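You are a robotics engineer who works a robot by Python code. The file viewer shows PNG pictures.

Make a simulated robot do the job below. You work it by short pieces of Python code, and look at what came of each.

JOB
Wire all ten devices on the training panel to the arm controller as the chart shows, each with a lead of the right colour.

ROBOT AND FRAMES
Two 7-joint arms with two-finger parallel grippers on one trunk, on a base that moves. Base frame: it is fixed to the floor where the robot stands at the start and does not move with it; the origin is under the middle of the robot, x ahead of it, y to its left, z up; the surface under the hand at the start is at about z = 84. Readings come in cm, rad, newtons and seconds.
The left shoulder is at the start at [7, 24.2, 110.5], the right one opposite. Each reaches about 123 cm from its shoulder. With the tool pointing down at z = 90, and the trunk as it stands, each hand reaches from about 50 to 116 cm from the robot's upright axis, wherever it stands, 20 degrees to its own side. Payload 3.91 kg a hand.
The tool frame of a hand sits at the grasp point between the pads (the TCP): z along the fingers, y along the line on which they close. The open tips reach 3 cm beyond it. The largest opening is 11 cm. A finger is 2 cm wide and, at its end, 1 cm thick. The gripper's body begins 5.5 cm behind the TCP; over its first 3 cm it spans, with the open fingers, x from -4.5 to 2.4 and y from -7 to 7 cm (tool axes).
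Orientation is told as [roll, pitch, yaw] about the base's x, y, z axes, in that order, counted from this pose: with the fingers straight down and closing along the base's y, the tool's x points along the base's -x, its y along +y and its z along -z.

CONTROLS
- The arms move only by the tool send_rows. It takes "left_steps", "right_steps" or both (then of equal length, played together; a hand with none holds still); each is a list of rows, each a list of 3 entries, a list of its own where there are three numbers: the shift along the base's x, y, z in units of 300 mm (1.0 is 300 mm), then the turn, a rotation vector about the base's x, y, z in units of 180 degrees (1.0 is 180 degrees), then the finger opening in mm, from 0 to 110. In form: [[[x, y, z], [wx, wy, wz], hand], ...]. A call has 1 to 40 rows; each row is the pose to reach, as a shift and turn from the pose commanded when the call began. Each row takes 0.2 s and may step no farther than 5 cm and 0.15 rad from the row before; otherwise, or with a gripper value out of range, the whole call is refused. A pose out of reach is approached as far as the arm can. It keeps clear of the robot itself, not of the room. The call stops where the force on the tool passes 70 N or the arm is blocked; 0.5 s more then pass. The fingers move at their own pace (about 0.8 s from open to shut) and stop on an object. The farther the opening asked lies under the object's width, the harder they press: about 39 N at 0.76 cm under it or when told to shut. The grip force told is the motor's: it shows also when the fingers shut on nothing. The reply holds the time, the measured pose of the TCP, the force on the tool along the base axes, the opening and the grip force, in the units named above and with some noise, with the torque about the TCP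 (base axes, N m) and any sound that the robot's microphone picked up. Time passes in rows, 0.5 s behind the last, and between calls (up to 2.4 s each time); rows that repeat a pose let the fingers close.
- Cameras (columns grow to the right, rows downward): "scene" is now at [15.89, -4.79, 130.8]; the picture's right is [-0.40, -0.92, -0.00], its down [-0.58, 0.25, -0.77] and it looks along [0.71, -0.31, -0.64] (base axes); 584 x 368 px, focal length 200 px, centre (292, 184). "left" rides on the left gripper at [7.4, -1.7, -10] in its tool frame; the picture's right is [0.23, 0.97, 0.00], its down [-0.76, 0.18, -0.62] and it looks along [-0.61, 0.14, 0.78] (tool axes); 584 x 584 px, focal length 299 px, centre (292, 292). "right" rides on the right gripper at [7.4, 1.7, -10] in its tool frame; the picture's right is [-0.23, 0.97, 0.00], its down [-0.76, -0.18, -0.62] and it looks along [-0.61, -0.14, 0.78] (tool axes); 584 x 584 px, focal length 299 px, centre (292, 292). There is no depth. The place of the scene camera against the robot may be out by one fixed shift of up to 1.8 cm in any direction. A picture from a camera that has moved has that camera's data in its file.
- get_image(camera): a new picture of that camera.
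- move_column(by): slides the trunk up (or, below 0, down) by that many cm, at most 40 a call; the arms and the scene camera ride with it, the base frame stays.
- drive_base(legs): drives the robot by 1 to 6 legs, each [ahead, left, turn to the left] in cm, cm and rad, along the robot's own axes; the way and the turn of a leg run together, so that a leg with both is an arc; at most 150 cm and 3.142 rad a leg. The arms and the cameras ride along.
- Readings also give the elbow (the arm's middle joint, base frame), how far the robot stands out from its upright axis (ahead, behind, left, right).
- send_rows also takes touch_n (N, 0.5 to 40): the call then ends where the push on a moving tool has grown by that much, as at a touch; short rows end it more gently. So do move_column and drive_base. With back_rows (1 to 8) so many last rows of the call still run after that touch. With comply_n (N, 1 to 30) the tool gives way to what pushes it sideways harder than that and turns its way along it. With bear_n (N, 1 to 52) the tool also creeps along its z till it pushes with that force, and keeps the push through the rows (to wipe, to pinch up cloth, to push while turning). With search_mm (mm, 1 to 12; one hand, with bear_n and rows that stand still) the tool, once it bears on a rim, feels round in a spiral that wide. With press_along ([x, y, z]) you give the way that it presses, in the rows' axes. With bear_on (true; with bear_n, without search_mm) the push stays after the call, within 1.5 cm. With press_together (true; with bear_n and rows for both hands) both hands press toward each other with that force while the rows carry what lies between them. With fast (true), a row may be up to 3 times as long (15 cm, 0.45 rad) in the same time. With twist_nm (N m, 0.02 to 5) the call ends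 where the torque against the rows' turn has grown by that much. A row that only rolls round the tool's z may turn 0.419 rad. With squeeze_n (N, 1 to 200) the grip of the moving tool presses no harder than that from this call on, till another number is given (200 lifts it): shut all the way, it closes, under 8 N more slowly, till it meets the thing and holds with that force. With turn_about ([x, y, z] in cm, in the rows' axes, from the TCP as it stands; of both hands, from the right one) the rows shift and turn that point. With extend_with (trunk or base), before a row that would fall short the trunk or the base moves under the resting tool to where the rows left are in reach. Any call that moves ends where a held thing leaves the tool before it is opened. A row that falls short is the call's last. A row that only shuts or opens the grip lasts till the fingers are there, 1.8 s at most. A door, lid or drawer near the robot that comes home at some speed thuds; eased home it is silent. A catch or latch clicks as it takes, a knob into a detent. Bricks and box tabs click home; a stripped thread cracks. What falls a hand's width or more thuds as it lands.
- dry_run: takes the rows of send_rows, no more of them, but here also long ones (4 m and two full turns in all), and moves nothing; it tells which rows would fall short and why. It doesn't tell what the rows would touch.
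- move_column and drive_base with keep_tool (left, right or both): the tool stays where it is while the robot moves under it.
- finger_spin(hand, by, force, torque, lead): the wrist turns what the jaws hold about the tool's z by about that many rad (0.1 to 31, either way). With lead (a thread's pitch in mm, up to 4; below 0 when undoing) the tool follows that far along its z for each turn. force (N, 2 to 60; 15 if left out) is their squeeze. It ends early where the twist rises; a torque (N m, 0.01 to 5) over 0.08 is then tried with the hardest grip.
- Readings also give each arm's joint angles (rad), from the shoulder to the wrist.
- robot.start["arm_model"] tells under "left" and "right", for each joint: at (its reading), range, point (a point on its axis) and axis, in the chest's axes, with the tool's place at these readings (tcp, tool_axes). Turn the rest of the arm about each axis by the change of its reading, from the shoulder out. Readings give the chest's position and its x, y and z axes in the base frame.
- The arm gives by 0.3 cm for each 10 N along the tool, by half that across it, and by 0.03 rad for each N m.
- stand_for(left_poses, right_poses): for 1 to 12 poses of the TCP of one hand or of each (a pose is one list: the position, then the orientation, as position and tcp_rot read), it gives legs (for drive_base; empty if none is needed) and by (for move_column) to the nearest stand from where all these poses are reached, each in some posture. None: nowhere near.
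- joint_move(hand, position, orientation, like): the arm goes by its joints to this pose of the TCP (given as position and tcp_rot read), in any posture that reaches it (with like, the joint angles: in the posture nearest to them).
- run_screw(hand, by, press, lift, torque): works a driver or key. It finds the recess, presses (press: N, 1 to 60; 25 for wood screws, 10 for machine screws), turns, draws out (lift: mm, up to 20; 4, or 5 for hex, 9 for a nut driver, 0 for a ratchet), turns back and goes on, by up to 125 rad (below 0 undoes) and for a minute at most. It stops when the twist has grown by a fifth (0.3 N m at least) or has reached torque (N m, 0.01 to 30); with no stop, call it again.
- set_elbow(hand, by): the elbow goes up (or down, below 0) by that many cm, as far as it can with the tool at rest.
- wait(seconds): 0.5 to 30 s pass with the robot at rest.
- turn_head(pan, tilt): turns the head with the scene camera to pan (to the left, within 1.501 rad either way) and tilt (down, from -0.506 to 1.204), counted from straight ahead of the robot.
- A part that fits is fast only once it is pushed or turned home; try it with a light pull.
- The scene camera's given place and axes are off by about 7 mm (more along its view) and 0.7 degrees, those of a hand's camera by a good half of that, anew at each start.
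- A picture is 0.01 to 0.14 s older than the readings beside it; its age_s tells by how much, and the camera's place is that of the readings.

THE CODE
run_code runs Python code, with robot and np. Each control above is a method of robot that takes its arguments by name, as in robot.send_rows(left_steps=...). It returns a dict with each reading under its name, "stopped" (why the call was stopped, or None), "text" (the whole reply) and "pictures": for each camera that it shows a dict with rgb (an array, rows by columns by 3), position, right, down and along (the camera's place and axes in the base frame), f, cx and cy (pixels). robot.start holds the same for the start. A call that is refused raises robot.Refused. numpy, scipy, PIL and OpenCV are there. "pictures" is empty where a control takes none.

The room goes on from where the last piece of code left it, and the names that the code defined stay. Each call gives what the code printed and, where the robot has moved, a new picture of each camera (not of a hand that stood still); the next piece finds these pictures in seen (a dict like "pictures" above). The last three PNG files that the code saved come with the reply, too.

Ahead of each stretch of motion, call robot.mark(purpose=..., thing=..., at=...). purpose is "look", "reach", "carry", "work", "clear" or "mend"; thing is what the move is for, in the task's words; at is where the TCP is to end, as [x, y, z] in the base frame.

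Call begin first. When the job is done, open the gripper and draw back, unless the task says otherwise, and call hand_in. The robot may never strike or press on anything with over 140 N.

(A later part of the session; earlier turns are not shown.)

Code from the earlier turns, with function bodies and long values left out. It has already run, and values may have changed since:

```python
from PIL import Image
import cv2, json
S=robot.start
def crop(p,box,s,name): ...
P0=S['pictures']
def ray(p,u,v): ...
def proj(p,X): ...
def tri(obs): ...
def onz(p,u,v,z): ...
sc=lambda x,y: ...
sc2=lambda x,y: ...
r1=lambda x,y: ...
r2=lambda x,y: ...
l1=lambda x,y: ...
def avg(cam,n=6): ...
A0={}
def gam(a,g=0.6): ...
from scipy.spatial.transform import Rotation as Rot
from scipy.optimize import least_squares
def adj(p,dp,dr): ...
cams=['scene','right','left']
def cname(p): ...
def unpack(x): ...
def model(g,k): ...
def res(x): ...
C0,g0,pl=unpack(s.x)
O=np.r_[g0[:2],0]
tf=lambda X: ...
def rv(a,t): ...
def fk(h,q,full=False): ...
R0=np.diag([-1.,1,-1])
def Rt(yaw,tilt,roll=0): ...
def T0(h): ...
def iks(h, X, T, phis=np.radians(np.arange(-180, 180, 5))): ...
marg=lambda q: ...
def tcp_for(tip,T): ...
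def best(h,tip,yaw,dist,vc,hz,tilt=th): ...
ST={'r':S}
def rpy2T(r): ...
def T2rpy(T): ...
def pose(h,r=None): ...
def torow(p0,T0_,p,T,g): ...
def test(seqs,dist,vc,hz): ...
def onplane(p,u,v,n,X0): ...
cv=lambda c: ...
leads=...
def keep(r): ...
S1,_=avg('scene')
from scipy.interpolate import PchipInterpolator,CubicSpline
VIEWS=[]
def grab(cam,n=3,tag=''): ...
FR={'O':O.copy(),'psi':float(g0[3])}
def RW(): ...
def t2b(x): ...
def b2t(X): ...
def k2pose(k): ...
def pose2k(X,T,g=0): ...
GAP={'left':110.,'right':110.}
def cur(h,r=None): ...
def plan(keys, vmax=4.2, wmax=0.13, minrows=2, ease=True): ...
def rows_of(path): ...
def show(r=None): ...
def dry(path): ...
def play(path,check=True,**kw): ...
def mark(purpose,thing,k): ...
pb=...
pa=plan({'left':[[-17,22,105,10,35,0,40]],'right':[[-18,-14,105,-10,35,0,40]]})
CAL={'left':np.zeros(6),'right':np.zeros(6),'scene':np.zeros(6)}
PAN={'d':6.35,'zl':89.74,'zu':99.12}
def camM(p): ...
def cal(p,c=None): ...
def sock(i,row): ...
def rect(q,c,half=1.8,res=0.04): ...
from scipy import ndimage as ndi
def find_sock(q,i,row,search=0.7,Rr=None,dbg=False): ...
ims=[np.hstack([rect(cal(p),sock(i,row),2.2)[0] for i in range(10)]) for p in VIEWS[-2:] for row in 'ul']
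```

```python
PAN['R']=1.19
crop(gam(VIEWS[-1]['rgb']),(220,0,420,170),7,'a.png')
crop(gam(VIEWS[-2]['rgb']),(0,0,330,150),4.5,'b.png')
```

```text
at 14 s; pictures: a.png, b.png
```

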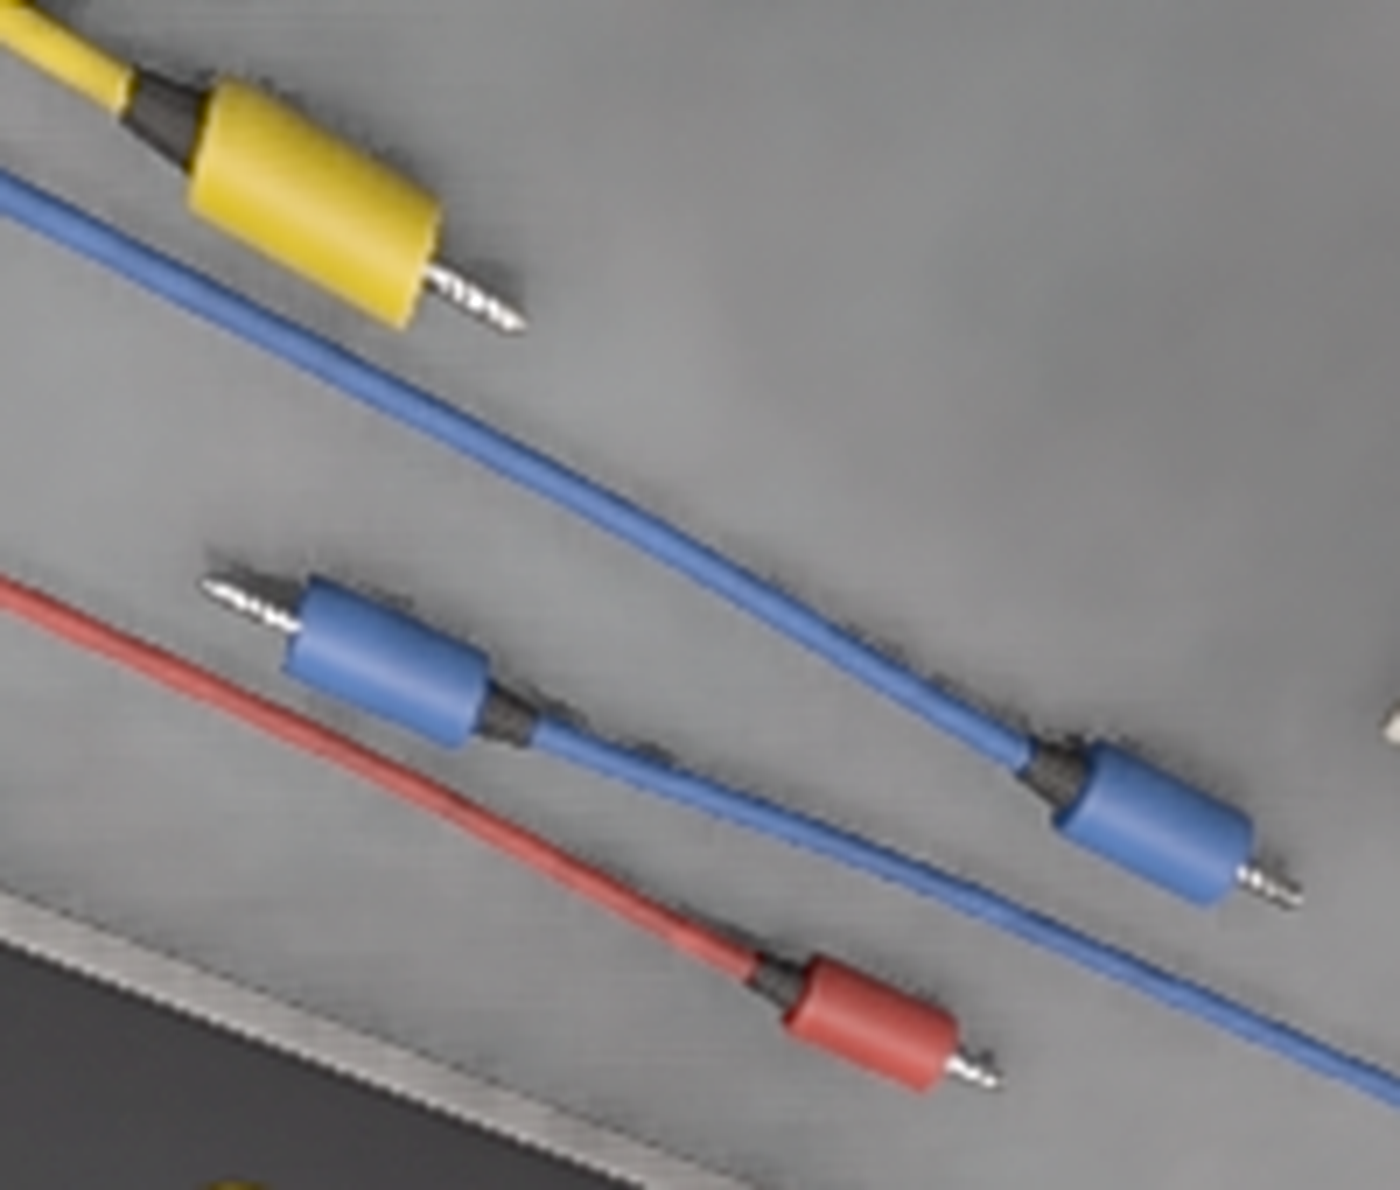

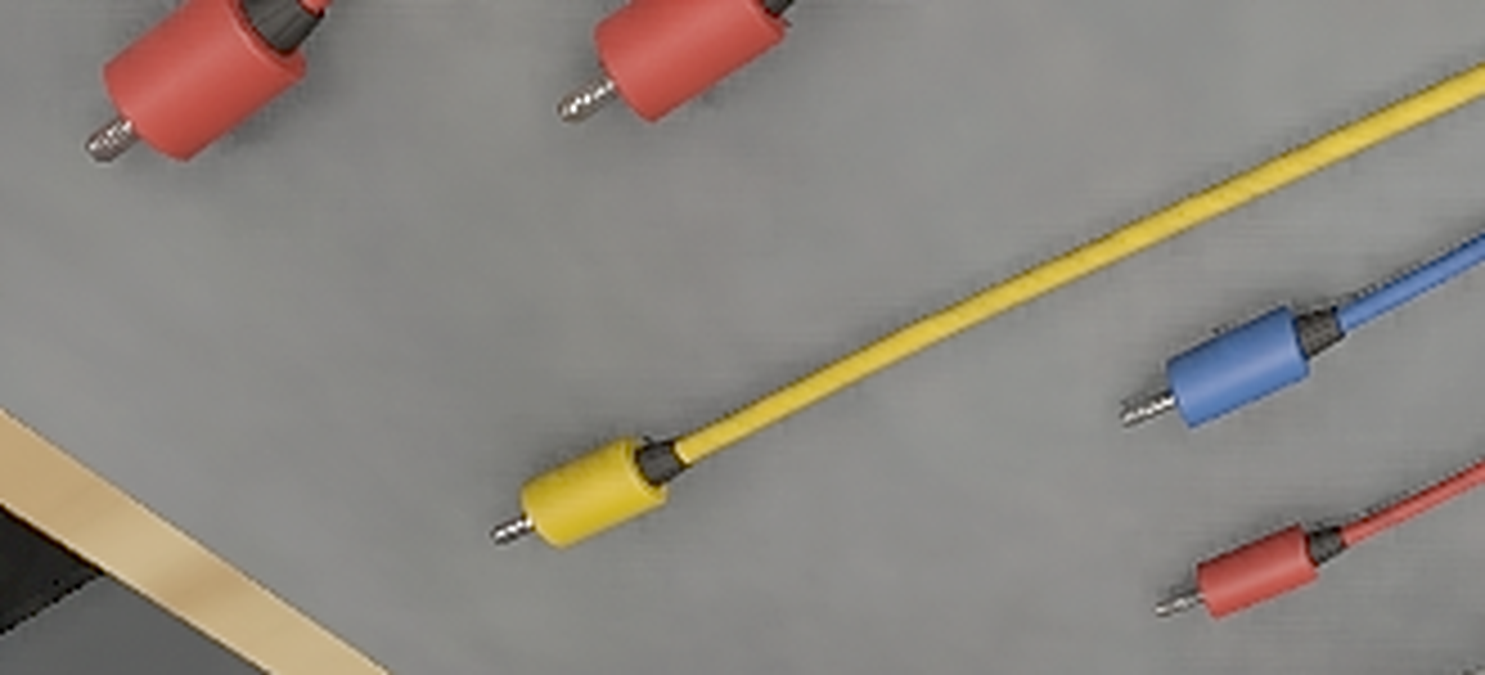

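```python
from scipy.spatial import ConvexHull
PG={'r':0.75,'L':2.8}
def colness(rgb,col):
    f=rgb.astype(np.float32);R,G,B=f[...,0],f[...,1],f[...,2]
    return {'r':R-np.maximum(G,B),'b':B-np.maximum(R,G*0.95)*1.15,'y':np.minimum(R,G)-B}[col]
def perp(a):
    b=np.cross(a,[0,0,1.]) if abs(a[2])<0.9 else np.cross(a,[1.,0,0]);b/=np.linalg.norm(b);return b,np.cross(a,b)
_ang=np.linspace(0,2*np.pi,48,endpoint=False)
def hull(q,c,a,r=None,L=None):
    r=r or PG['r'];L=L or PG['L'];b,e=perp(a);ring=r*(np.outer(np.cos(_ang),b)+np.outer(np.sin(_ang),e))
    uv=proj(q,np.vstack([c+a*L/2+ring,c-a*L/2+ring]));H=ConvexHull(uv);return uv[H.vertices],H.equations
def sdist(eq,P): return (P@eq[:,:2].T+eq[:,2]).max(1)
def edges(q,col,c,a,win=None,n=70,mask=None):
    C=ndi.gaussian_filter(colness(q['rgb'],col),0.5);Vv,eq=hull(q,c,a)
    cl=np.vstack([Vv,Vv[:1]]);s=np.r_[0,np.cumsum(np.linalg.norm(np.diff(cl,axis=0),axis=1))];ss=np.linspace(0,s[-1],n,endpoint=False)
    P=np.c_[np.interp(ss,s,cl[:,0]),np.interp(ss,s,cl[:,1])];N=eq[(P@eq[:,:2].T+eq[:,2]).argmax(1),:2]
    rp=PG['r']*q['f']/((c-q['position'])@q['along']);win=win or max(2.5,0.3*rp)
    t=np.arange(-win-1.5,win+1.5,0.2);px=P[:,:1]+N[:,:1]*t;py=P[:,1:]+N[:,1:]*t
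    pr=ndi.map_coordinates(C,[py-0.5,px-0.5],order=1,mode='nearest');out=[]
    lev=np.percentile(pr[:,:5],60)
    if lev<12: return np.zeros((0,2))
    H,W=C.shape
    for i in range(n):
        if px[i].min()<1 or py[i].min()<1 or px[i].max()>W-1 or py[i].max()>H-1: continue
        gr=np.gradient(pr[i]);j=gr[7:-7].argmin()+7
        hi=pr[i,max(j-9,0)];lw=pr[i,min(j+9,len(t)-1)]
        if hi<0.4*lev or lw>0.35*hi: continue
        seg=pr[i,max(j-9,0):j+10];tt=t[max(j-9,0)]+0.2*(np.clip((seg-lw)/(hi-lw),0,1).sum()-0.5)
        e=P[i]+N[i]*tt
        if mask is not None and mask(e+N[i]*1.5): continue
        out.append(e)
    return np.array(out).reshape(-1,2)
ZP={'z':85.1}
def tplug(x): # u,v,z,yaw(deg)
    return t2b(x[:3]),RW()@np.array([np.cos(np.radians(x[3])),np.sin(np.radians(x[3])),0])
def coarse(q,col,c,a,srch):
    C=colness(q['rgb'],col);Vv,_=hull(q,c,a);H,W=C.shape
    m=Vv.mean(0);k=int(np.abs(Vv-m).max())+6
    if m[0]<0 or m[1]<0 or m[0]>W or m[1]>H or k>150: return None
    T=np.zeros((2*k+1,2*k+1),np.uint8);cv2.fillConvexPoly(T,np.round((Vv-m+k)*16).astype(np.int32),1,shift=4)
    Dl=cv2.dilate(T,np.ones((7,7),np.uint8))-T;ker=T/T.sum()-0.7*Dl/Dl.sum()
    sc_=cv2.filter2D(np.clip(C,0,50),-1,ker.astype(np.float32),borderType=cv2.BORDER_CONSTANT)
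    yy,xx=np.mgrid[:H,:W];sc_[np.hypot(xx+0.5-m[0],yy+0.5-m[1])>srch]=-1e9
    iy,ix=np.unravel_index(sc_.argmax(),sc_.shape)
    if sc_.max()<10: return None
    return np.array([ix+0.5,iy+0.5])-m
def fit_table(q,col,x0,srch=1.0,free_size=False):
    x=np.array(x0,float);c,a=tplug(x);dep=(c-q['position'])@q['along']
    if dep<5: return None
    sh=coarse(q,col,c,a,srch*q['f']/dep)
    if sh is None: return None
    x[:3]=b2t(onz(q,*(proj(q,c)+sh),x[2]));y0=x[3]
    for it in range(3):
        E=edges(q,col,*tplug(x))
        if len(E)<25: return None
        def f(z):
            return np.r_[sdist(hull(q,*tplug([z[0],z[1],x[2],z[2]]),*(z[3:5] if free_size else ()))[1],E),(z[2]-y0)/15]
        s=least_squares(f,[x[0],x[1],x[3]]+([PG['r'],PG['L']] if free_size else []),loss='soft_l1',f_scale=0.3,x_scale=[.1,.1,2]+([.1,.1] if free_size else []))
        x[[0,1,3]]=s.x[:3]
    return dict(x=x,uv=proj(q,t2b(x[:3])),n=len(E),rms=float(np.sqrt(np.mean(s.fun**2))),size=s.x[3:],E=E)
PL={}
for k,(a,b) in dict(leads,blue1=([-7.4,69.4],[-7.3,21.5])).items():
    yw=np.degrees(np.arctan2(a[1]-b[1],a[0]-b[0]))
    PL[k+'L']=np.array(a+[85.1,yw]);PL[k+'R']=np.array(b+[85.1,yw-180])
for p in VIEWS:
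    if p['cam']=='scene': continue
    q=cal(p);print(p['cam'],p['tag'])
    for k,x in PL.items():
        d=fit_table(q,k[0],x,1.3,True)
        if d: print('  ',k,d['x']-x,d['n'],round(d['rms'],2),d['size'])
```

```text
right stand
   blue2R [-0.17  0.    0.    2.07] 70 0.22 [0.65 2.33]
   y1R [-0.08  0.06  0.    0.18] 69 0.17 [0.58 2.43]
   r2R [-0.27  0.93  0.    0.99] 42 0.43 [-0.55  3.28]
   r3R [-0.12  0.03  0.    0.61] 70 0.2 [0.58 2.42]
   r4R [-0.07  0.87  0.    2.11] 46 0.54 [-0.39  4.94]
   b3R [ 0.04 -0.39  0.    0.75] 67 0.17 [0.64 2.55]
   b4R [-0.03 -0.19  0.    0.26] 68 0.27 [0.64 2.44]
left stand
   red1L [-0.42 -3.76  0.   -1.92] 44 0.44 [0.36 4.89]
   red1R [-0.36 -0.53  0.   -0.67] 68 0.16 [0.59 2.65]
   blue2L [-0.36 -0.66  0.    0.3 ] 70 0.24 [0.65 2.26]
   blue2R [-0.41 -0.57  0.   -0.37] 65 0.14 [0.64 2.71]
   y1L [-0.38 -0.67  0.   -0.62] 70 0.23 [0.6  2.23]
   y1R [-0.39 -0.57  0.   -0.94] 70 0.22 [0.59 2.45]
   r2L [-0.43 -0.63  0.    0.9 ] 69 0.2 [-0.59  2.17]
   r2R [-0.54 -0.63  0.   -0.61] 67 0.14 [0.59 2.61]
   r3L [-0.37 -0.58  0.    0.42] 70 0.25 [0.59 2.32]
   r3R [-0.45 -0.57  0.   -1.36] 68 0.18 [0.59 2.55]
   r4L [-0.49 -0.54  0.    0.42] 68 0.23 [-0.6   2.21]
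   r4R [-0.38 -0.65  0.   -1.31] 41 0.18 [-0.59  2.63]
   b3L [-0.38 -0.75  0.    0.24] 69 0.26 [0.63 2.43]
   b4L [-0.38 -0.67  0.    0.27] 28 0.28 [0.7  2.33]
   blue1R [-0.32 -0.54  0.   -0.15] 69 0.18 [0.64 2.36]
right way1
   red1R [0.08 0.13 0.   0.74] 68 0.17 [0.59 2.57]
   blue2R [0.02 0.12 0.   0.09] 64 0.15 [0.63 2.63]
   y1R [ 0.08  0.24  0.   -0.18] 62 0.14 [0.6  2.57]
   r2R [-0.04  0.11  0.   -0.34] 38 0.1 [0.61 2.58]
   r3R [ 0.05  0.3   0.   -0.43] 45 0.1 [0.62 2.63]
left way1
   red1L [-0.41 -0.37  0.    0.27] 69 0.19 [-0.57  2.4 ]
   blue2L [-0.41 -0.44  0.    0.14] 70 0.31 [-0.62  2.42]
   y1L [-0.41 -0.37  0.   -0.23] 63 0.15 [0.59 2.64]
   blue1R [-0.43 -0.18  0.   -0.5 ] 57 0.22 [0.61 2.62]
at 14 s; pictures: none, as the robot has not moved
```

```python
PG.update(r=0.6,L=2.6)
for c in ['left','right']:
    p=dict(A0[c]);p['cam']=c;p['tag']='start';p['gap']=11.;VIEWS.append(p)
def observe(p,plugs=True,srch=0.9,skip=()):
    q=cal(p);ob={}
    for row in 'lu':
        for i in range(10):
            if (i,row) in skip: continue
            d=find_sock(q,i,row,srch)
            if d and d['rms']<0.03 and d['n']>=28 and abs(d['R']-1.18)<0.1: ob[(i,row)]=d['uv']
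    if plugs:
        for k,x in PL.items():
            d=fit_table(q,k[0],x,srch)
            if d and d['n']>=50 and d['rms']<0.6: ob[k]=d['uv'];p.setdefault('yaws',{})[k]=d['x'][3]
    p['obs']=ob;return ob
def bundle(views,sig_p=0.03,sig_r=0.001,verbose=True,apply=True):
    names=sorted({k for p in views for k in p['obs'] if isinstance(k,str)});nv=len(views)
    def un(x): return {'left':x[0:6],'right':x[6:12]},x[12:19],x[19:19+6*nv].reshape(-1,6),x[19+6*nv:].reshape(-1,2)
    def f(x,parts=False):
        C,g,dv,pl=un(x);Rw=rv([0,0,1],g[2]);O_=np.r_[g[:2],0];out=[];pp=[]
        for j,p in enumerate(views):
            q=cal(p,C[p['cam']]+dv[j]);ks=list(p['obs'])
            if not ks: pp.append(np.zeros(1));continue
            X=np.array([np.r_[pl[names.index(k)],g[6]] if isinstance(k,str) else O_+Rw@[0,(4.5-k[0])*g[3],g[5] if k[1]=='u' else g[4]] for k in ks])
            e=(proj(q,X)-np.array([p['obs'][k] for k in ks]));pp.append(e);out.append(e.ravel()/0.2)
        if parts: return pp
        for h in C: out+= [C[h][:3]/0.3,C[h][3:]/0.006]
        for j,p in enumerate(views):
            m=8 if p['tag']=='start' else 1
            out+=[dv[j,:3]/(sig_p*m),dv[j,3:]/(sig_r*(3 if m>1 else 1))]
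        return np.concatenate(out)
    x0=np.r_[CAL['left'],CAL['right'],FR['O'][:2],FR['psi'],PAN['d'],PAN['zl'],PAN['zu'],ZP['z'],np.zeros(6*nv),np.array([t2b(PLALL[k][:3])[:2] for k in names]).ravel()]
    s=least_squares(f,x0,loss='soft_l1',x_scale='jac',max_nfev=30);C,g,dv,pl=un(s.x)
    sd=np.sqrt(np.diag(np.linalg.pinv(s.jac.T@s.jac)))
    if verbose:
        sc6=np.array([1,1,1,57.3,57.3,57.3])
        for i,h in enumerate(C): print(h,C[h]*sc6,'sd',sd[6*i:6*i+6]*sc6)
        print('panel',np.round(g,4).tolist(),'sd',np.round(sd[12:19],3).tolist())
        for p,e,d in zip(views,f(s.x,True),dv): print('  ',p['cam'],p['tag'],len(p['obs']),'rms %.2f'%np.sqrt(np.mean(e**2)),d*sc6)
    if apply:
        CAL.update({h:C[h].copy() for h in C});FR['O']=np.r_[g[:2],0];FR['psi']=g[2];PAN.update(d=g[3],zl=g[4],zu=g[5]);ZP['z']=g[6]
        for k,xy in zip(names,pl): PLALL[k][:3]=b2t(np.r_[xy,g[6]])
        for k in PLALL: PLALL[k][2]=g[6]
PLALL=dict(PL)
HV=[p for p in VIEWS if p['cam']!='scene']
for it in range(2):
    for p in HV: observe(p,srch=1.1 if it==0 else 0.6)
    bundle(HV)
for k in PL: print(k,PL[k])
```

```text
left [ 0.07  0.21  0.16 -0.22  0.14  0.15] sd [0.19 0.16 0.13 0.1  0.12 0.09]
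right [-0.12  0.01 -0.08  0.01  0.02  0.13] sd [0.2  0.16 0.15 0.1  0.09 0.08]
panel [73.7073, -43.9436, -0.3391, 6.3648, 89.69, 99.1207, 85.0124] sd [0.126, 0.198, 0.002, 0.011, 0.171, 0.16, 0.179]
   right stand 12 rms 0.17 [-0.    0.    0.   -0.02  0.01  0.  ]
   left stand 25 rms 0.18 [ 0.03 -0.01  0.02  0.02  0.1   0.04]
   right way1 13 rms 0.08 [-0.03 -0.   -0.    0.02 -0.01  0.02]
   left way1 10 rms 0.06 [-0.    0.05 -0.02 -0.04 -0.04 -0.02]
   left start 9 rms 0.11 [-0.1  -0.15 -0.02 -0.03  0.13  0.02]
   right start 17 rms 0.07 [-0.   -0.05 -0.03  0.05  0.04 -0.06]
left [ 0.08  0.14  0.18 -0.22  0.12  0.2 ] sd [0.2  0.17 0.13 0.1  0.1  0.08]
right [-0.34 -0.14 -0.06 -0.01  0.05  0.19] sd [0.22 0.16 0.14 0.1  0.09 0.07]
panel [73.7365, -44.0334, -0.3404, 6.3837, 89.4657, 98.9321, 84.7688] sd [0.124, 0.213, 0.002, 0.01, 0.158, 0.15, 0.168]
   right stand 13 rms 0.14 [-0.01  0.    0.   -0.03 -0.01 -0.01]
   left stand 25 rms 0.15 [ 0.01 -0.    0.   -0.    0.03  0.02]
   right way1 13 rms 0.06 [ 0.01 -0.   -0.    0.02  0.02  0.02]
   left way1 10 rms 0.06 [-0.01  0.   -0.    0.   -0.04 -0.02]
   left start 8 rms 0.09 [-0.1  -0.05  0.07 -0.03  0.05  0.04]
   right start 17 rms 0.07 [ 0.11  0.01  0.01  0.06  0.01 -0.05]
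red1L [-4.86 30.92 84.77 88.2 ]
red1R [ -6.42 -17.03  84.77 -91.8 ]
blue2L [-10.05  32.59  84.77  88.56]
blue2R [-11.31 -15.35  84.77 -91.44]
y1L [-12.39  19.15  84.77  86.89]
y1R [-14.97 -28.79  84.77 -93.11]
r2L [-20.    27.    84.77  90.  ]
r2R [-20.23 -20.96  84.77 -90.  ]
r3L [-22.94  20.16  84.77  90.  ]
r3R [-22.95 -28.    84.77 -90.  ]
r4L [-26.    26.    84.77  89.76]
r4R [-26.31 -21.9   84.77 -90.24]
b3L [-30.6   19.42  84.77  87.23]
b3R [-32.73 -28.59  84.77 -92.77]
b4L [-37.8   26.8   84.77  93.37]
b4R [-35.11 -21.07  84.77 -86.63]
y2L [-40.6   47.7   84.77  89.52]
y2R [-41.     0.    84.77 -90.48]
blue1L [-7.4  69.4  84.77 90.12]
blue1R [ -7.3   21.7   84.77 -89.88]
at 14 s; pictures: none, as the robot has not moved
```

```python
def mount(h):
    sg=-1 if h=='left' else 1
    return np.array([7.4,1.7*sg,-10.])
def toolcam(p):
    pass
MN={}
for h in ['left','right']:
    p=[v for v in VIEWS if v['cam']==h and v['tag']=='way1'][0];X,T=pose(h)
    MN[h]=(T.T@(p['position']-X),T.T@camM(p));print(h,np.round(MN[h][0],3).tolist(),np.round(MN[h][1].T,4).tolist())
    p=P0[h];X,T=pose(h,S);print(h,np.round(T.T@(p['position']-X),3).tolist(),np.round((T.T@camM(p)).T,4).tolist())
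def intool(p,c=None):
    h=p['cam'];q=dict(p);q['position']=MN[h][0];q['right'],q['down'],q['along']=MN[h][1].T;return cal(q,c)
def overlay(p,box,s,polys,name=None,g=0.55):
    im=cv2.resize(gam(p['rgb'],g)[box[1]:box[3],box[0]:box[2]],None,fx=s,fy=s,interpolation=cv2.INTER_CUBIC)
    for P,col,closed in polys:
        Pp=np.round(((np.asarray(P)-box[:2])*s-0.5)*16).astype(np.int32)
        if len(Pp)==1: cv2.circle(im,tuple(int(v) for v in Pp[0]),32,col,-1,cv2.LINE_AA,4)
        else: cv2.polylines(im,[Pp],closed,col,1,cv2.LINE_AA,4)
    if name: Image.fromarray(im).save(name)
    return im
def fingerpolys(q,gap):
    return [(proj(q,np.array([[1,s*gap/2,-4],[1,s*gap/2,3],[-1,s*gap/2,3],[-1,s*gap/2,-4]])),(255,255,0),False) for s in(1,-1)]
for nm,h in zip('ab',['left','right']):
    p=[v for v in VIEWS if v['cam']==h and v['tag']=='way1'][0]
    overlay(p,(170,195,430,365),5,fingerpolys(intool(p),4.01),nm+'.png',0.45)
p=[v for v in VIEWS if v['cam']=='right' and v['tag']=='stand'][0]
_=overlay(p,(80,180,570,390),3,fingerpolys(intool(p),11.0),'c.png',0.5)
```

```text
left [7.261, -1.731, -10.004] [[0.2268, 0.974, -0.0004], [-0.7611, 0.177, -0.624], [-0.6077, 0.1418, 0.7814]]
left [7.292, -1.743, -10.054] [[0.2268, 0.9739, -0.0027], [-0.7617, 0.1757, -0.6236], [-0.6068, 0.1435, 0.7817]]
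right [7.355, 1.747, -10.087] [[-0.2256, 0.9742, -0.0003], [-0.7607, -0.1764, -0.6247], [-0.6087, -0.1407, 0.7809]]
right [7.158, 1.687, -9.783] [[-0.2292, 0.9734, -0.0005], [-0.761, -0.1795, -0.6235], [-0.6069, -0.1425, 0.7819]]
at 14 s; pictures: a.png, b.png, c.png
```

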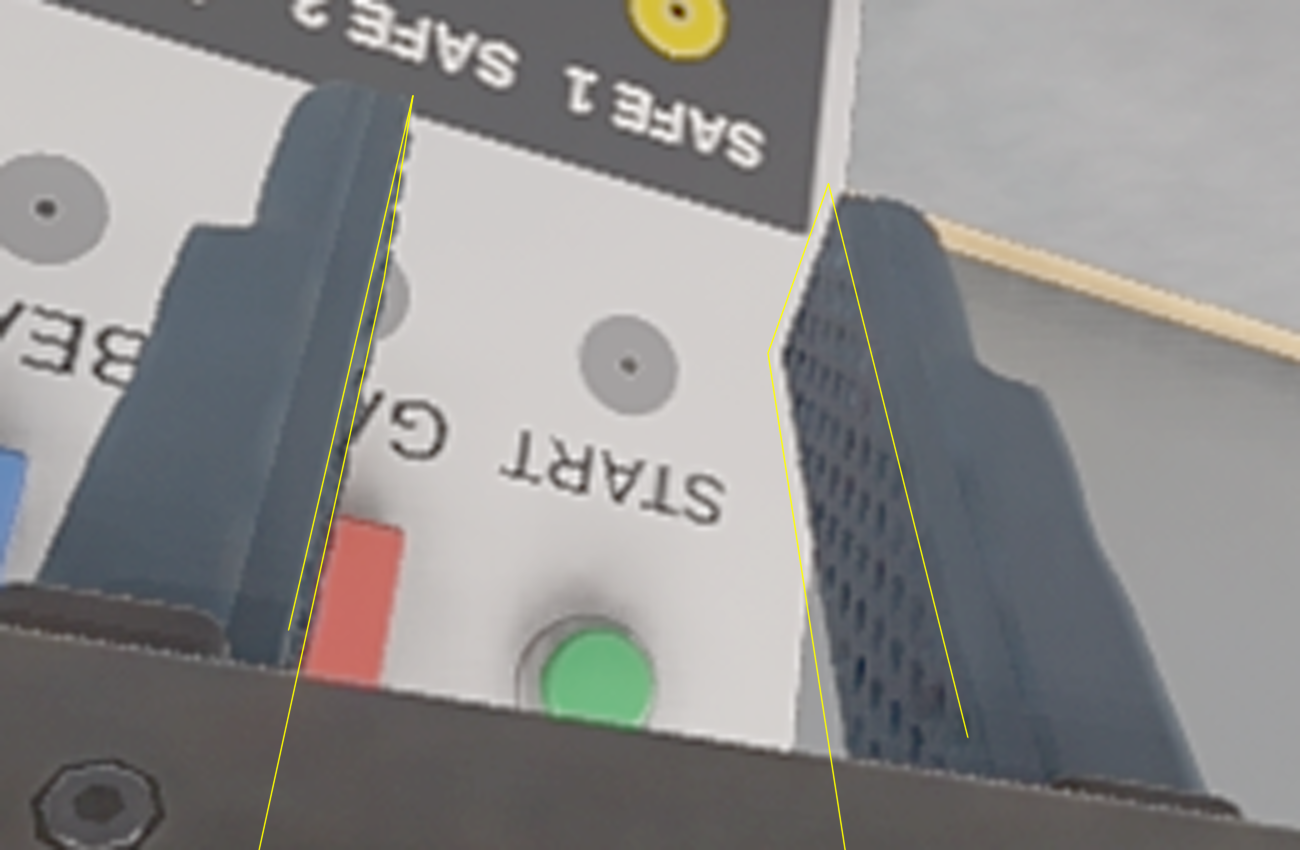

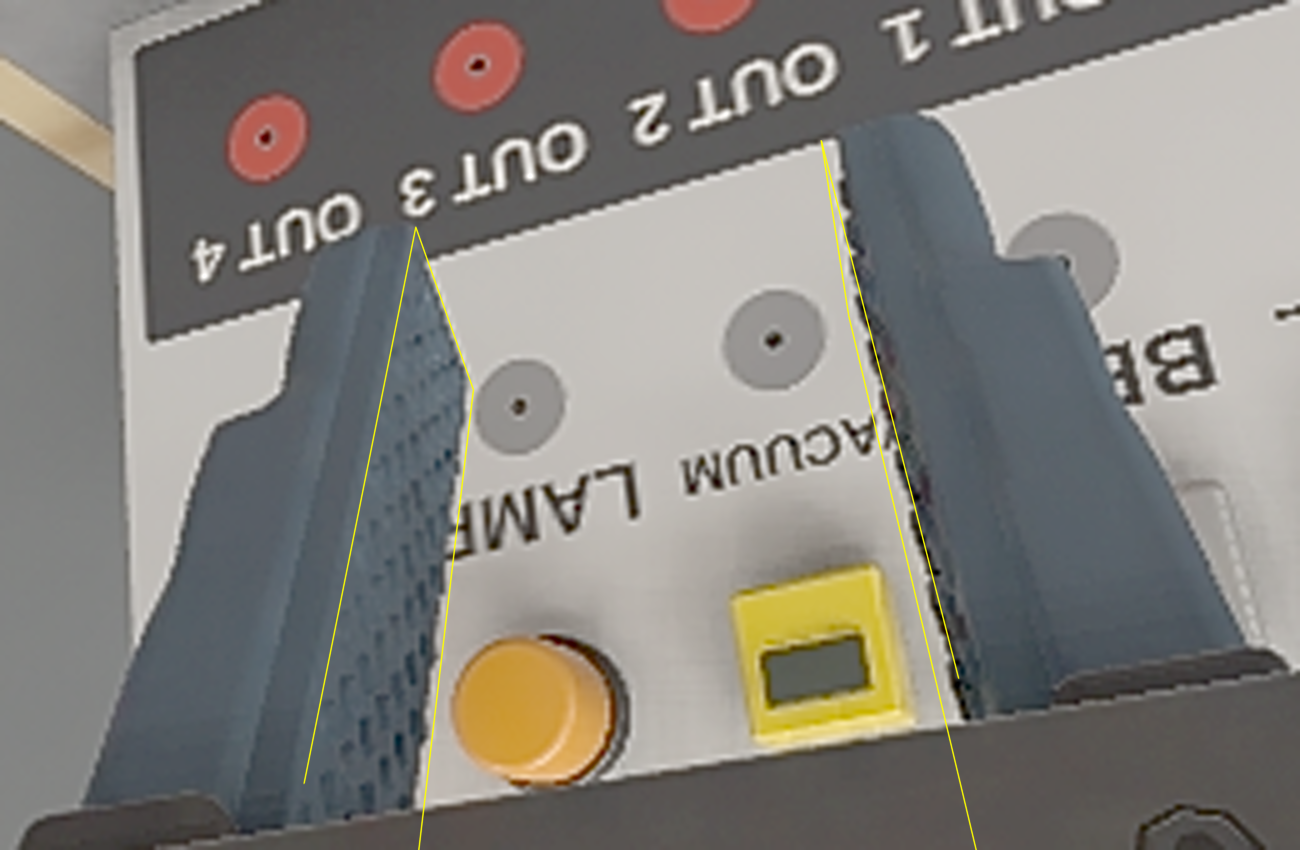

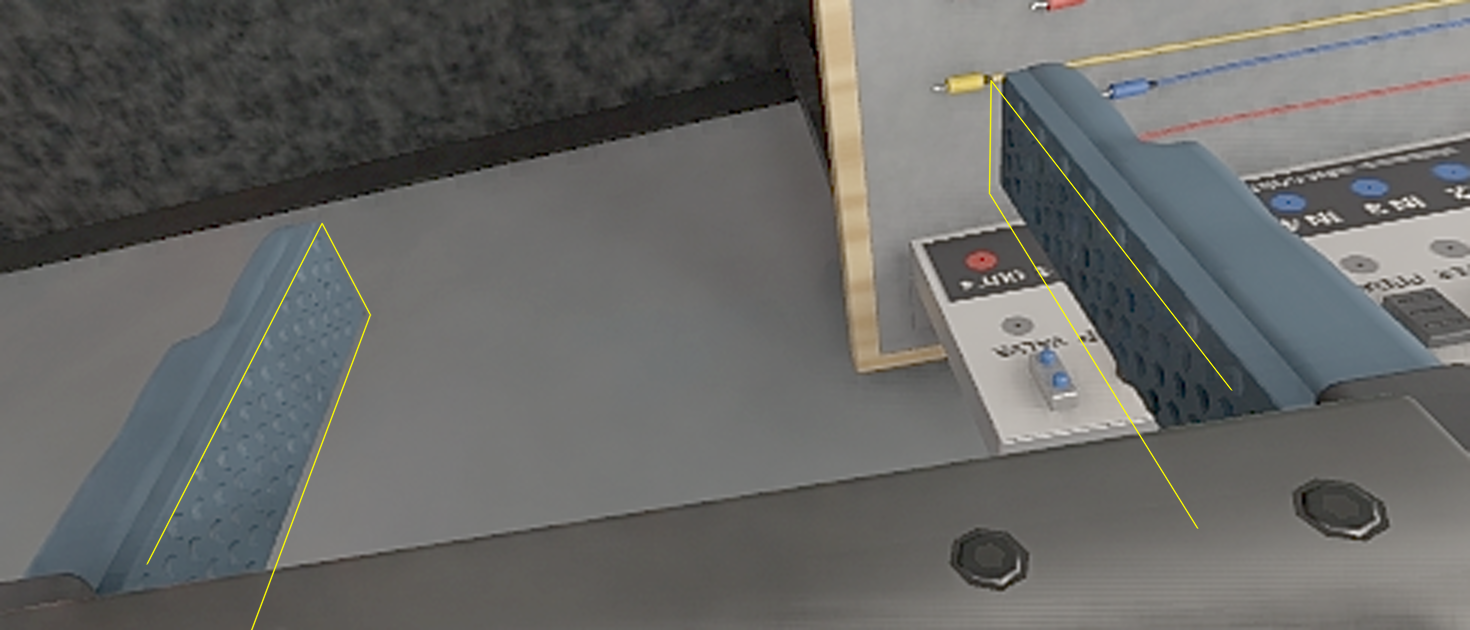

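```python
rs={'start':S,'stand':{'left_position':[56.06,-49.31,145.59],'left_tcp_rot':[0.007,-0.002,-0.339],'right_position':[16.26,-77.38,146.19],'right_tcp_rot':[0.005,-0.001,-0.341]},'way1':ST['r']}
for p in HV:
    h=p['cam'];X,T=pose(h,rs[p['tag']])
    print(h,p['tag'],np.round(T.T@(p['position']-X),3).tolist(),np.round(Rot.from_matrix(T.T@camM(p)@MN[h][1].T).as_rotvec(),4).tolist(),'world diff',p['position']-X-T@mount(h))
for h in ['left','right']:
    print(h,seen[h]['position'] if h in seen else None,[v for v in VIEWS if v['cam']==h and v['tag']=='way1'][0]['position'],ST['r']['pictures'][h]['position'] if h in ST['r']['pictures'] else None)
    r=ST['r'];CH=np.array(r['chest axes']);X,T=fk(h,r[h+'_joint angles']);print(np.array(r['chest position'])+CH.T@X,np.array(r['chest position'])+CH@X,r[h+'_position'])
print(ST['r']['text'])
```

```text
right stand [7.208, 1.85, -9.938] [0.0005, 0.0038, -0.0012] world diff [ 0.23  0.08 -0.06]
left stand [7.326, -1.651, -9.996] [0.0035, 0.0029, 0.0004] world diff [ 0.09  0.02 -0.  ]
right way1 [7.355, 1.747, -10.087] [-0.0, 0.0, 0.0] world diff [0.01 0.05 0.1 ]
left way1 [7.261, -1.731, -10.004] [0.0, -0.0, -0.0] world diff [ 0.11 -0.05  0.08]
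left start [7.292, -1.743, -10.054] [-0.0021, 0.0011, -0.0] world diff [ 0.11 -0.04  0.05]
right start [7.158, 1.687, -9.783] [-0.0006, 0.0015, 0.0036] world diff [ 0.24 -0.01 -0.22]
left [ 51.44 -16.61 111.55] [ 51.44 -16.61 111.55] None
[ 62.65 -16.31 108.17] [ 47.92  34.28 109.59] [63.22, -16.84, 107.43]
right [ 41.18 -42.6  111.62] [ 41.18 -42.6  111.62] None
[ 49.81 -49.53 108.41] [ 58.7    0.34 109.88] [50.57, -49.97, 107.57]
t: 13.9
left_position: [63.22, -16.84, 107.43]
left_tcp_rot: [-0.007, -0.604, -0.161]
left_ft_force: [0.0, -0.4, -0.6]
left_moment: [0.03, 0.01, -0.02]
left_finger_gap: 4.01
left_gripper_force: 0.1
left_joint angles: [1.532, 0.908, -1.696, 2.061, 0.862, -1.326, 1.454]
left_elbow: [44.43, 34.03, 130.31]
right_position: [50.57, -49.97, 107.57]
right_tcp_rot: [-0.003, -0.61, -0.516]
right_ft_force: [-0.3, 1.0, -0.1]
right_moment: [-0.03, 0.03, 0.04]
right_finger_gap: 4.01
right_gripper_force: 0.0
right_joint angles: [1.789, 0.688, -2.005, 2.056, -2.21, 1.262, -1.419]
right_elbow: [11.12, -81.62, 140.39]
left joints allow a turn about the tool's z of: [4.887, -2.967]
right joints allow a turn about the tool's z of: [5.236, -1.745]
trunk travel left (down, up): [-77.1, 16.9]
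robot x, y, heading: [-18.04, -12.41, -0.338]
stands out: [81.0, 27.0, 73.0, 65.0]
chest position: [-16.7, -12.63, 132.3]
chest axes: [[0.9433, -0.3318, -0.0098], [0.3318, 0.9434, -0.0007], [0.0094, -0.0026, 1.0]]
head pan, tilt: [0.002, 0.723]
at 14 s; pictures: none, as the robot has not moved
```

```python
Mn=MN['right'][1].copy()
# mirrored mean of nominal axes
Mr=MN['right'][1];Ml=MN['left'][1];Fm=np.diag([1,-1,1.]);Mm=(Mr+Fm@Ml@np.diag([-1,1,1.]))/2
u_,s_,vt=np.linalg.svd(Mm);Mm=u_@vt
MN={'right':(mount('right'),Mm),'left':(mount('left'),Fm@Mm@np.diag([-1,1,1.]))}
print(np.round(Mm.T,4).tolist())
ims=[]
for h,tag,gap in [('left','stand',11.),('left','way1',4.01),('right','stand',11.),('right','way1',4.01)]:
    p=[v for v in VIEWS if v['cam']==h and v['tag']==tag][0];q=intool(p,np.zeros(6));row=[]
    for s in(-1,1):
        c=proj(q,np.array([0,s*gap/2,3]));b=(int(c[0])-20,int(c[1])-28,int(c[0])+20,int(c[1])+28);print(h,tag,s,b)
        row.append(overlay(p,b,9,[],g=0.45))
    ims.append(np.hstack(row))
Image.fromarray(np.vstack([np.hstack(ims[:2]),np.hstack(ims[2:])])).save('a.png')
```

```text
[[-0.2262, 0.9741, 0.0], [-0.7609, -0.1767, -0.6244], [-0.6082, -0.1413, 0.7811]]
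left stand -1 (158, 197, 198, 253)
left stand 1 (373, 240, 413, 296)
left way1 -1 (231, 212, 271, 268)
left way1 1 (310, 227, 350, 283)
right stand -1 (170, 240, 210, 296)
right stand 1 (385, 197, 425, 253)
right way1 -1 (233, 227, 273, 283)
right way1 1 (312, 212, 352, 268)
at 14 s; pictures: a.png
```

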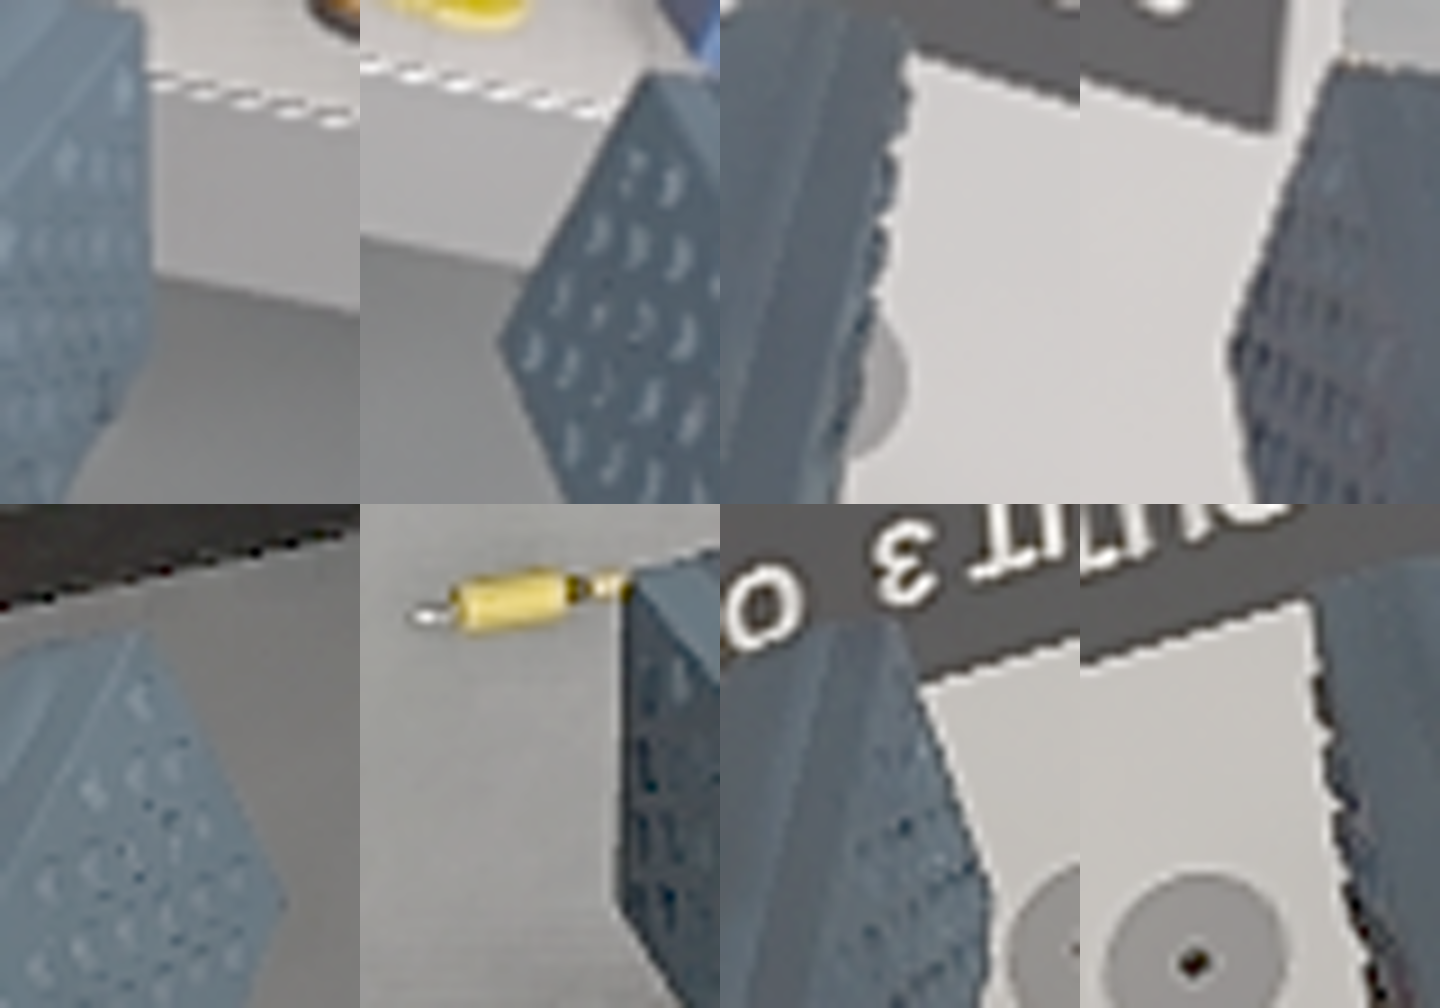

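```python
bx={('left',11.,-1):(158,197,0,0),('left',11.,1):(373,240,360,0),('left',4.01,-1):(231,212,720,0),('left',4.01,1):(310,227,1080,0),
    ('right',11.,-1):(170,240,0,504),('right',11.,1):(385,197,360,504),('right',4.01,-1):(233,227,720,504),('right',4.01,1):(312,212,1080,504)}
raw=[('left',11.,-1,1,144,8),('left',11.,-1,-1,153,358),('left',11.,1,1,647,70),('left',11.,1,-1,496,342),('left',4.01,1,1,1336,62),('left',4.01,1,-1,1228,350),
     ('right',11.,-1,1,150,631),('right',11.,-1,-1,288,903),('right',11.,1,1,628,568),('right',11.,1,-1,619,912),('right',4.01,-1,1,897,619),('right',4.01,-1,-1,993,905),('right',4.01,1,1,1309,578)]
FO=[(h,g,s,sx,np.array([bx[h,g,s][0]+(x-bx[h,g,s][2])/9,bx[h,g,s][1]+(y-bx[h,g,s][3])/9])) for h,g,s,sx,x,y in raw]
FG=np.array([0.05,3.0,1.0])
def fres(C,fg):
    return np.concatenate([proj(intool(dict(cam=h,f=298.6,cx=292.,cy=292.),C[h]),np.array([sx*fg[2],s*(g/2+fg[0]),fg[1]]))-uv for h,g,s,sx,uv in FO])
def bundle(views,sig_p=0.04,sig_r=0.001,verbose=True,apply=True,panel=True):
    names=sorted({k for p in views for k in p['obs'] if isinstance(k,str)});nv=len(views)
    def un(x): return {'left':x[0:6],'right':x[6:12]},x[12:22],x[22:22+6*nv].reshape(-1,6),x[22+6*nv:].reshape(-1,2)
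    def f(x,parts=False):
        C,g,dv,pl=un(x);Rw=rv([0,0,1],g[2]);O_=np.r_[g[:2],0];out=[];pp=[]
        for j,p in enumerate(views):
            q=cal(p,C[p['cam']]+dv[j]);ks=list(p['obs'])
            if not ks: pp.append(np.zeros(1));continue
            X=np.array([np.r_[pl[names.index(k)],g[6]] if isinstance(k,str) else O_+Rw@[0,(4.5-k[0])*g[3],g[5] if k[1]=='u' else g[4]] for k in ks])
            e=(proj(q,X)-np.array([p['obs'][k] for k in ks]));pp.append(e);out.append(e.ravel()/0.2)
        if parts: return pp
        for h in C: out+= [C[h][:3]/0.3,C[h][3:]/0.006]
        out+=[fres(C,g[7:10])/0.5,(g[7:10]-[0.03,3,1])/[0.06,0.06,0.04]]
        for j,p in enumerate(views):
            m=6 if p['tag']=='start' else 1
            out+=[dv[j,:3]/(sig_p*m),dv[j,3:]/(sig_r*(3 if m>1 else 1))]
        return np.concatenate(out)
    x0=np.r_[CAL['left'],CAL['right'],FR['O'][:2],FR['psi'],PAN['d'],PAN['zl'],PAN['zu'],ZP['z'],FG,np.zeros(6*nv),np.array([t2b(PLALL[k][:3])[:2] for k in names]).ravel()]
    s=least_squares(f,x0,loss='soft_l1',x_scale='jac',max_nfev=30);C,g,dv,pl=un(s.x)
    sd=np.sqrt(np.diag(np.linalg.pinv(s.jac.T@s.jac)))
    if verbose:
        sc6=np.array([1,1,1,57.3,57.3,57.3])
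        for i,h in enumerate(C): print(h,C[h]*sc6,'sd',sd[6*i:6*i+6]*sc6)
        print('panel',np.round(g,4).tolist(),'sd',np.round(sd[12:22],3).tolist(),'finger rms',np.sqrt(np.mean(fres(C,g[7:])**2)).round(2))
        for p,e,d in zip(views,f(s.x,True),dv): print('  ',p['cam'],p['tag'],len(p['obs']),'rms %.2f'%np.sqrt(np.mean(e**2)),d*sc6)
    if apply:
        CAL.update({h:C[h].copy() for h in C});FR['O']=np.r_[g[:2],0];FR['psi']=g[2];PAN.update(d=g[3],zl=g[4],zu=g[5]);ZP['z']=g[6];FG[:]=g[7:10]
        for k,xy in zip(names,pl): PLALL[k][:3]=b2t(np.r_[xy,g[6]])
        for k in PLALL: PLALL[k][2]=g[6]
bundle(HV)
for k in ['red1L','red1R','blue1R','blue2L','blue2R']: print(k,PL[k],[round(p['yaws'][k],1) for p in HV if k in p.get('yaws',{})])
```

```text
left [-0.04  0.2   0.19 -0.25  0.16  0.17] sd [0.03 0.04 0.07 0.08 0.09 0.06]
right [-0.34 -0.    0.03 -0.01  0.08  0.19] sd [0.02 0.05 0.07 0.09 0.07 0.06]
panel [73.7771, -44.1074, -0.3398, 6.3759, 89.5903, 99.0446, 84.8969, 0.0874, 3.0063, 0.9795] sd [0.066, 0.045, 0.001, 0.007, 0.075, 0.068, 0.081, 0.02, 0.055, 0.011] finger rms 0.39
   right stand 13 rms 0.15 [-0.02  0.   -0.   -0.03 -0.01 -0.02]
   left stand 25 rms 0.15 [ 0.03 -0.    0.   -0.    0.04  0.03]
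   right way1 13 rms 0.06 [ 0.   -0.01 -0.    0.02  0.01  0.01]
   left way1 10 rms 0.05 [-0.01  0.01  0.   -0.01 -0.04 -0.01]
   left start 8 rms 0.09 [-0.1  -0.08 -0.   -0.    0.04  0.05]
   right start 17 rms 0.07 [ 0.04 -0.02 -0.07  0.06  0.   -0.08]
red1L [-4.86 30.88 84.9  88.2 ] [np.float64(89.0), np.float64(88.1)]
red1R [ -6.41 -17.01  84.9  -91.8 ] [np.float64(-92.3), np.float64(-91.5), np.float64(-92.4)]
blue1R [ -7.29  21.67  84.9  -89.88] [np.float64(-90.3), np.float64(-91.1), np.float64(-90.1)]
blue2L [-10.03  32.55  84.9   88.56] [np.float64(88.0), np.float64(88.1)]
blue2R [-11.29 -15.33  84.9  -91.44] [np.float64(-89.9), np.float64(-91.8), np.float64(-90.7), np.float64(-91.7)]
at 14 s; pictures: none, as the robot has not moved
```

```python
p=[v for v in VIEWS if v['cam']=='right' and v['tag']=='way1'][0];q=intool(p)
for uv in [(75,385),(549,312),(21,468)]:
    print(uv,onplane(q,*uv,np.array([0,0,1.]),[0,0,-5.5]),onplane(q,*uv,np.array([1,0,0.]),[2.4,0,0]))
# overlay boxes on the head camera's view of the right hand
Sx=dict(S1);Sx['cam']='scene';X,T=pose('right',S)
Sx=adj(Sx,s.x[:3] if False else np.array([0.83,-0.48,0.7]),np.zeros(3))
tips=np.array([[1,5.5,3],[-1,5.5,3],[1,-5.5,3]]);print(proj(Sx,X+tips@T.T))
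def box(x0,x1,y,z): return np.array([[x0,-y,z],[x1,-y,z],[x1,y,z],[x0,y,z]])
sh=np.array([70+730/7,775/7])-proj(Sx,X+T@[1,-6,3]);print(sh)
pl_=[(proj(Sx,X+b@T.T)+sh,c,True) for b,c in [(box(-2.4,2.4,5.8,-5.5),(255,255,0)),(box(-4.5,2.4,5.8,-8.5),(255,0,0)),(box(-1,1,5.5,3),(0,255,0)),(box(-4.5,4.5,5.8,-11),(0,255,255))]]
_=overlay(Sx,(70,0,230,130),7,pl_,'a.png')
_=overlay(VIEWS[3] if False else [v for v in VIEWS if v['cam']=='scene'][-1],(185,115,365,205),8,[],'b.png',0.5)
```

```text
(75, 385) [ 2.29 -5.5  -5.5 ] [ 2.4  -5.36 -5.59]
(549, 312) [ 2.26  5.54 -5.5 ] [ 2.4   5.42 -5.62]
(21, 468) [ -1.69 -10.79  -5.5 ] [ 2.4  -5.36 -7.5 ]
[[135.19 122.54]
 [127.77 121.82]
 [174.23 111.52]]
[-1.39 -0.4 ]
at 14 s; pictures: a.png, b.png
```

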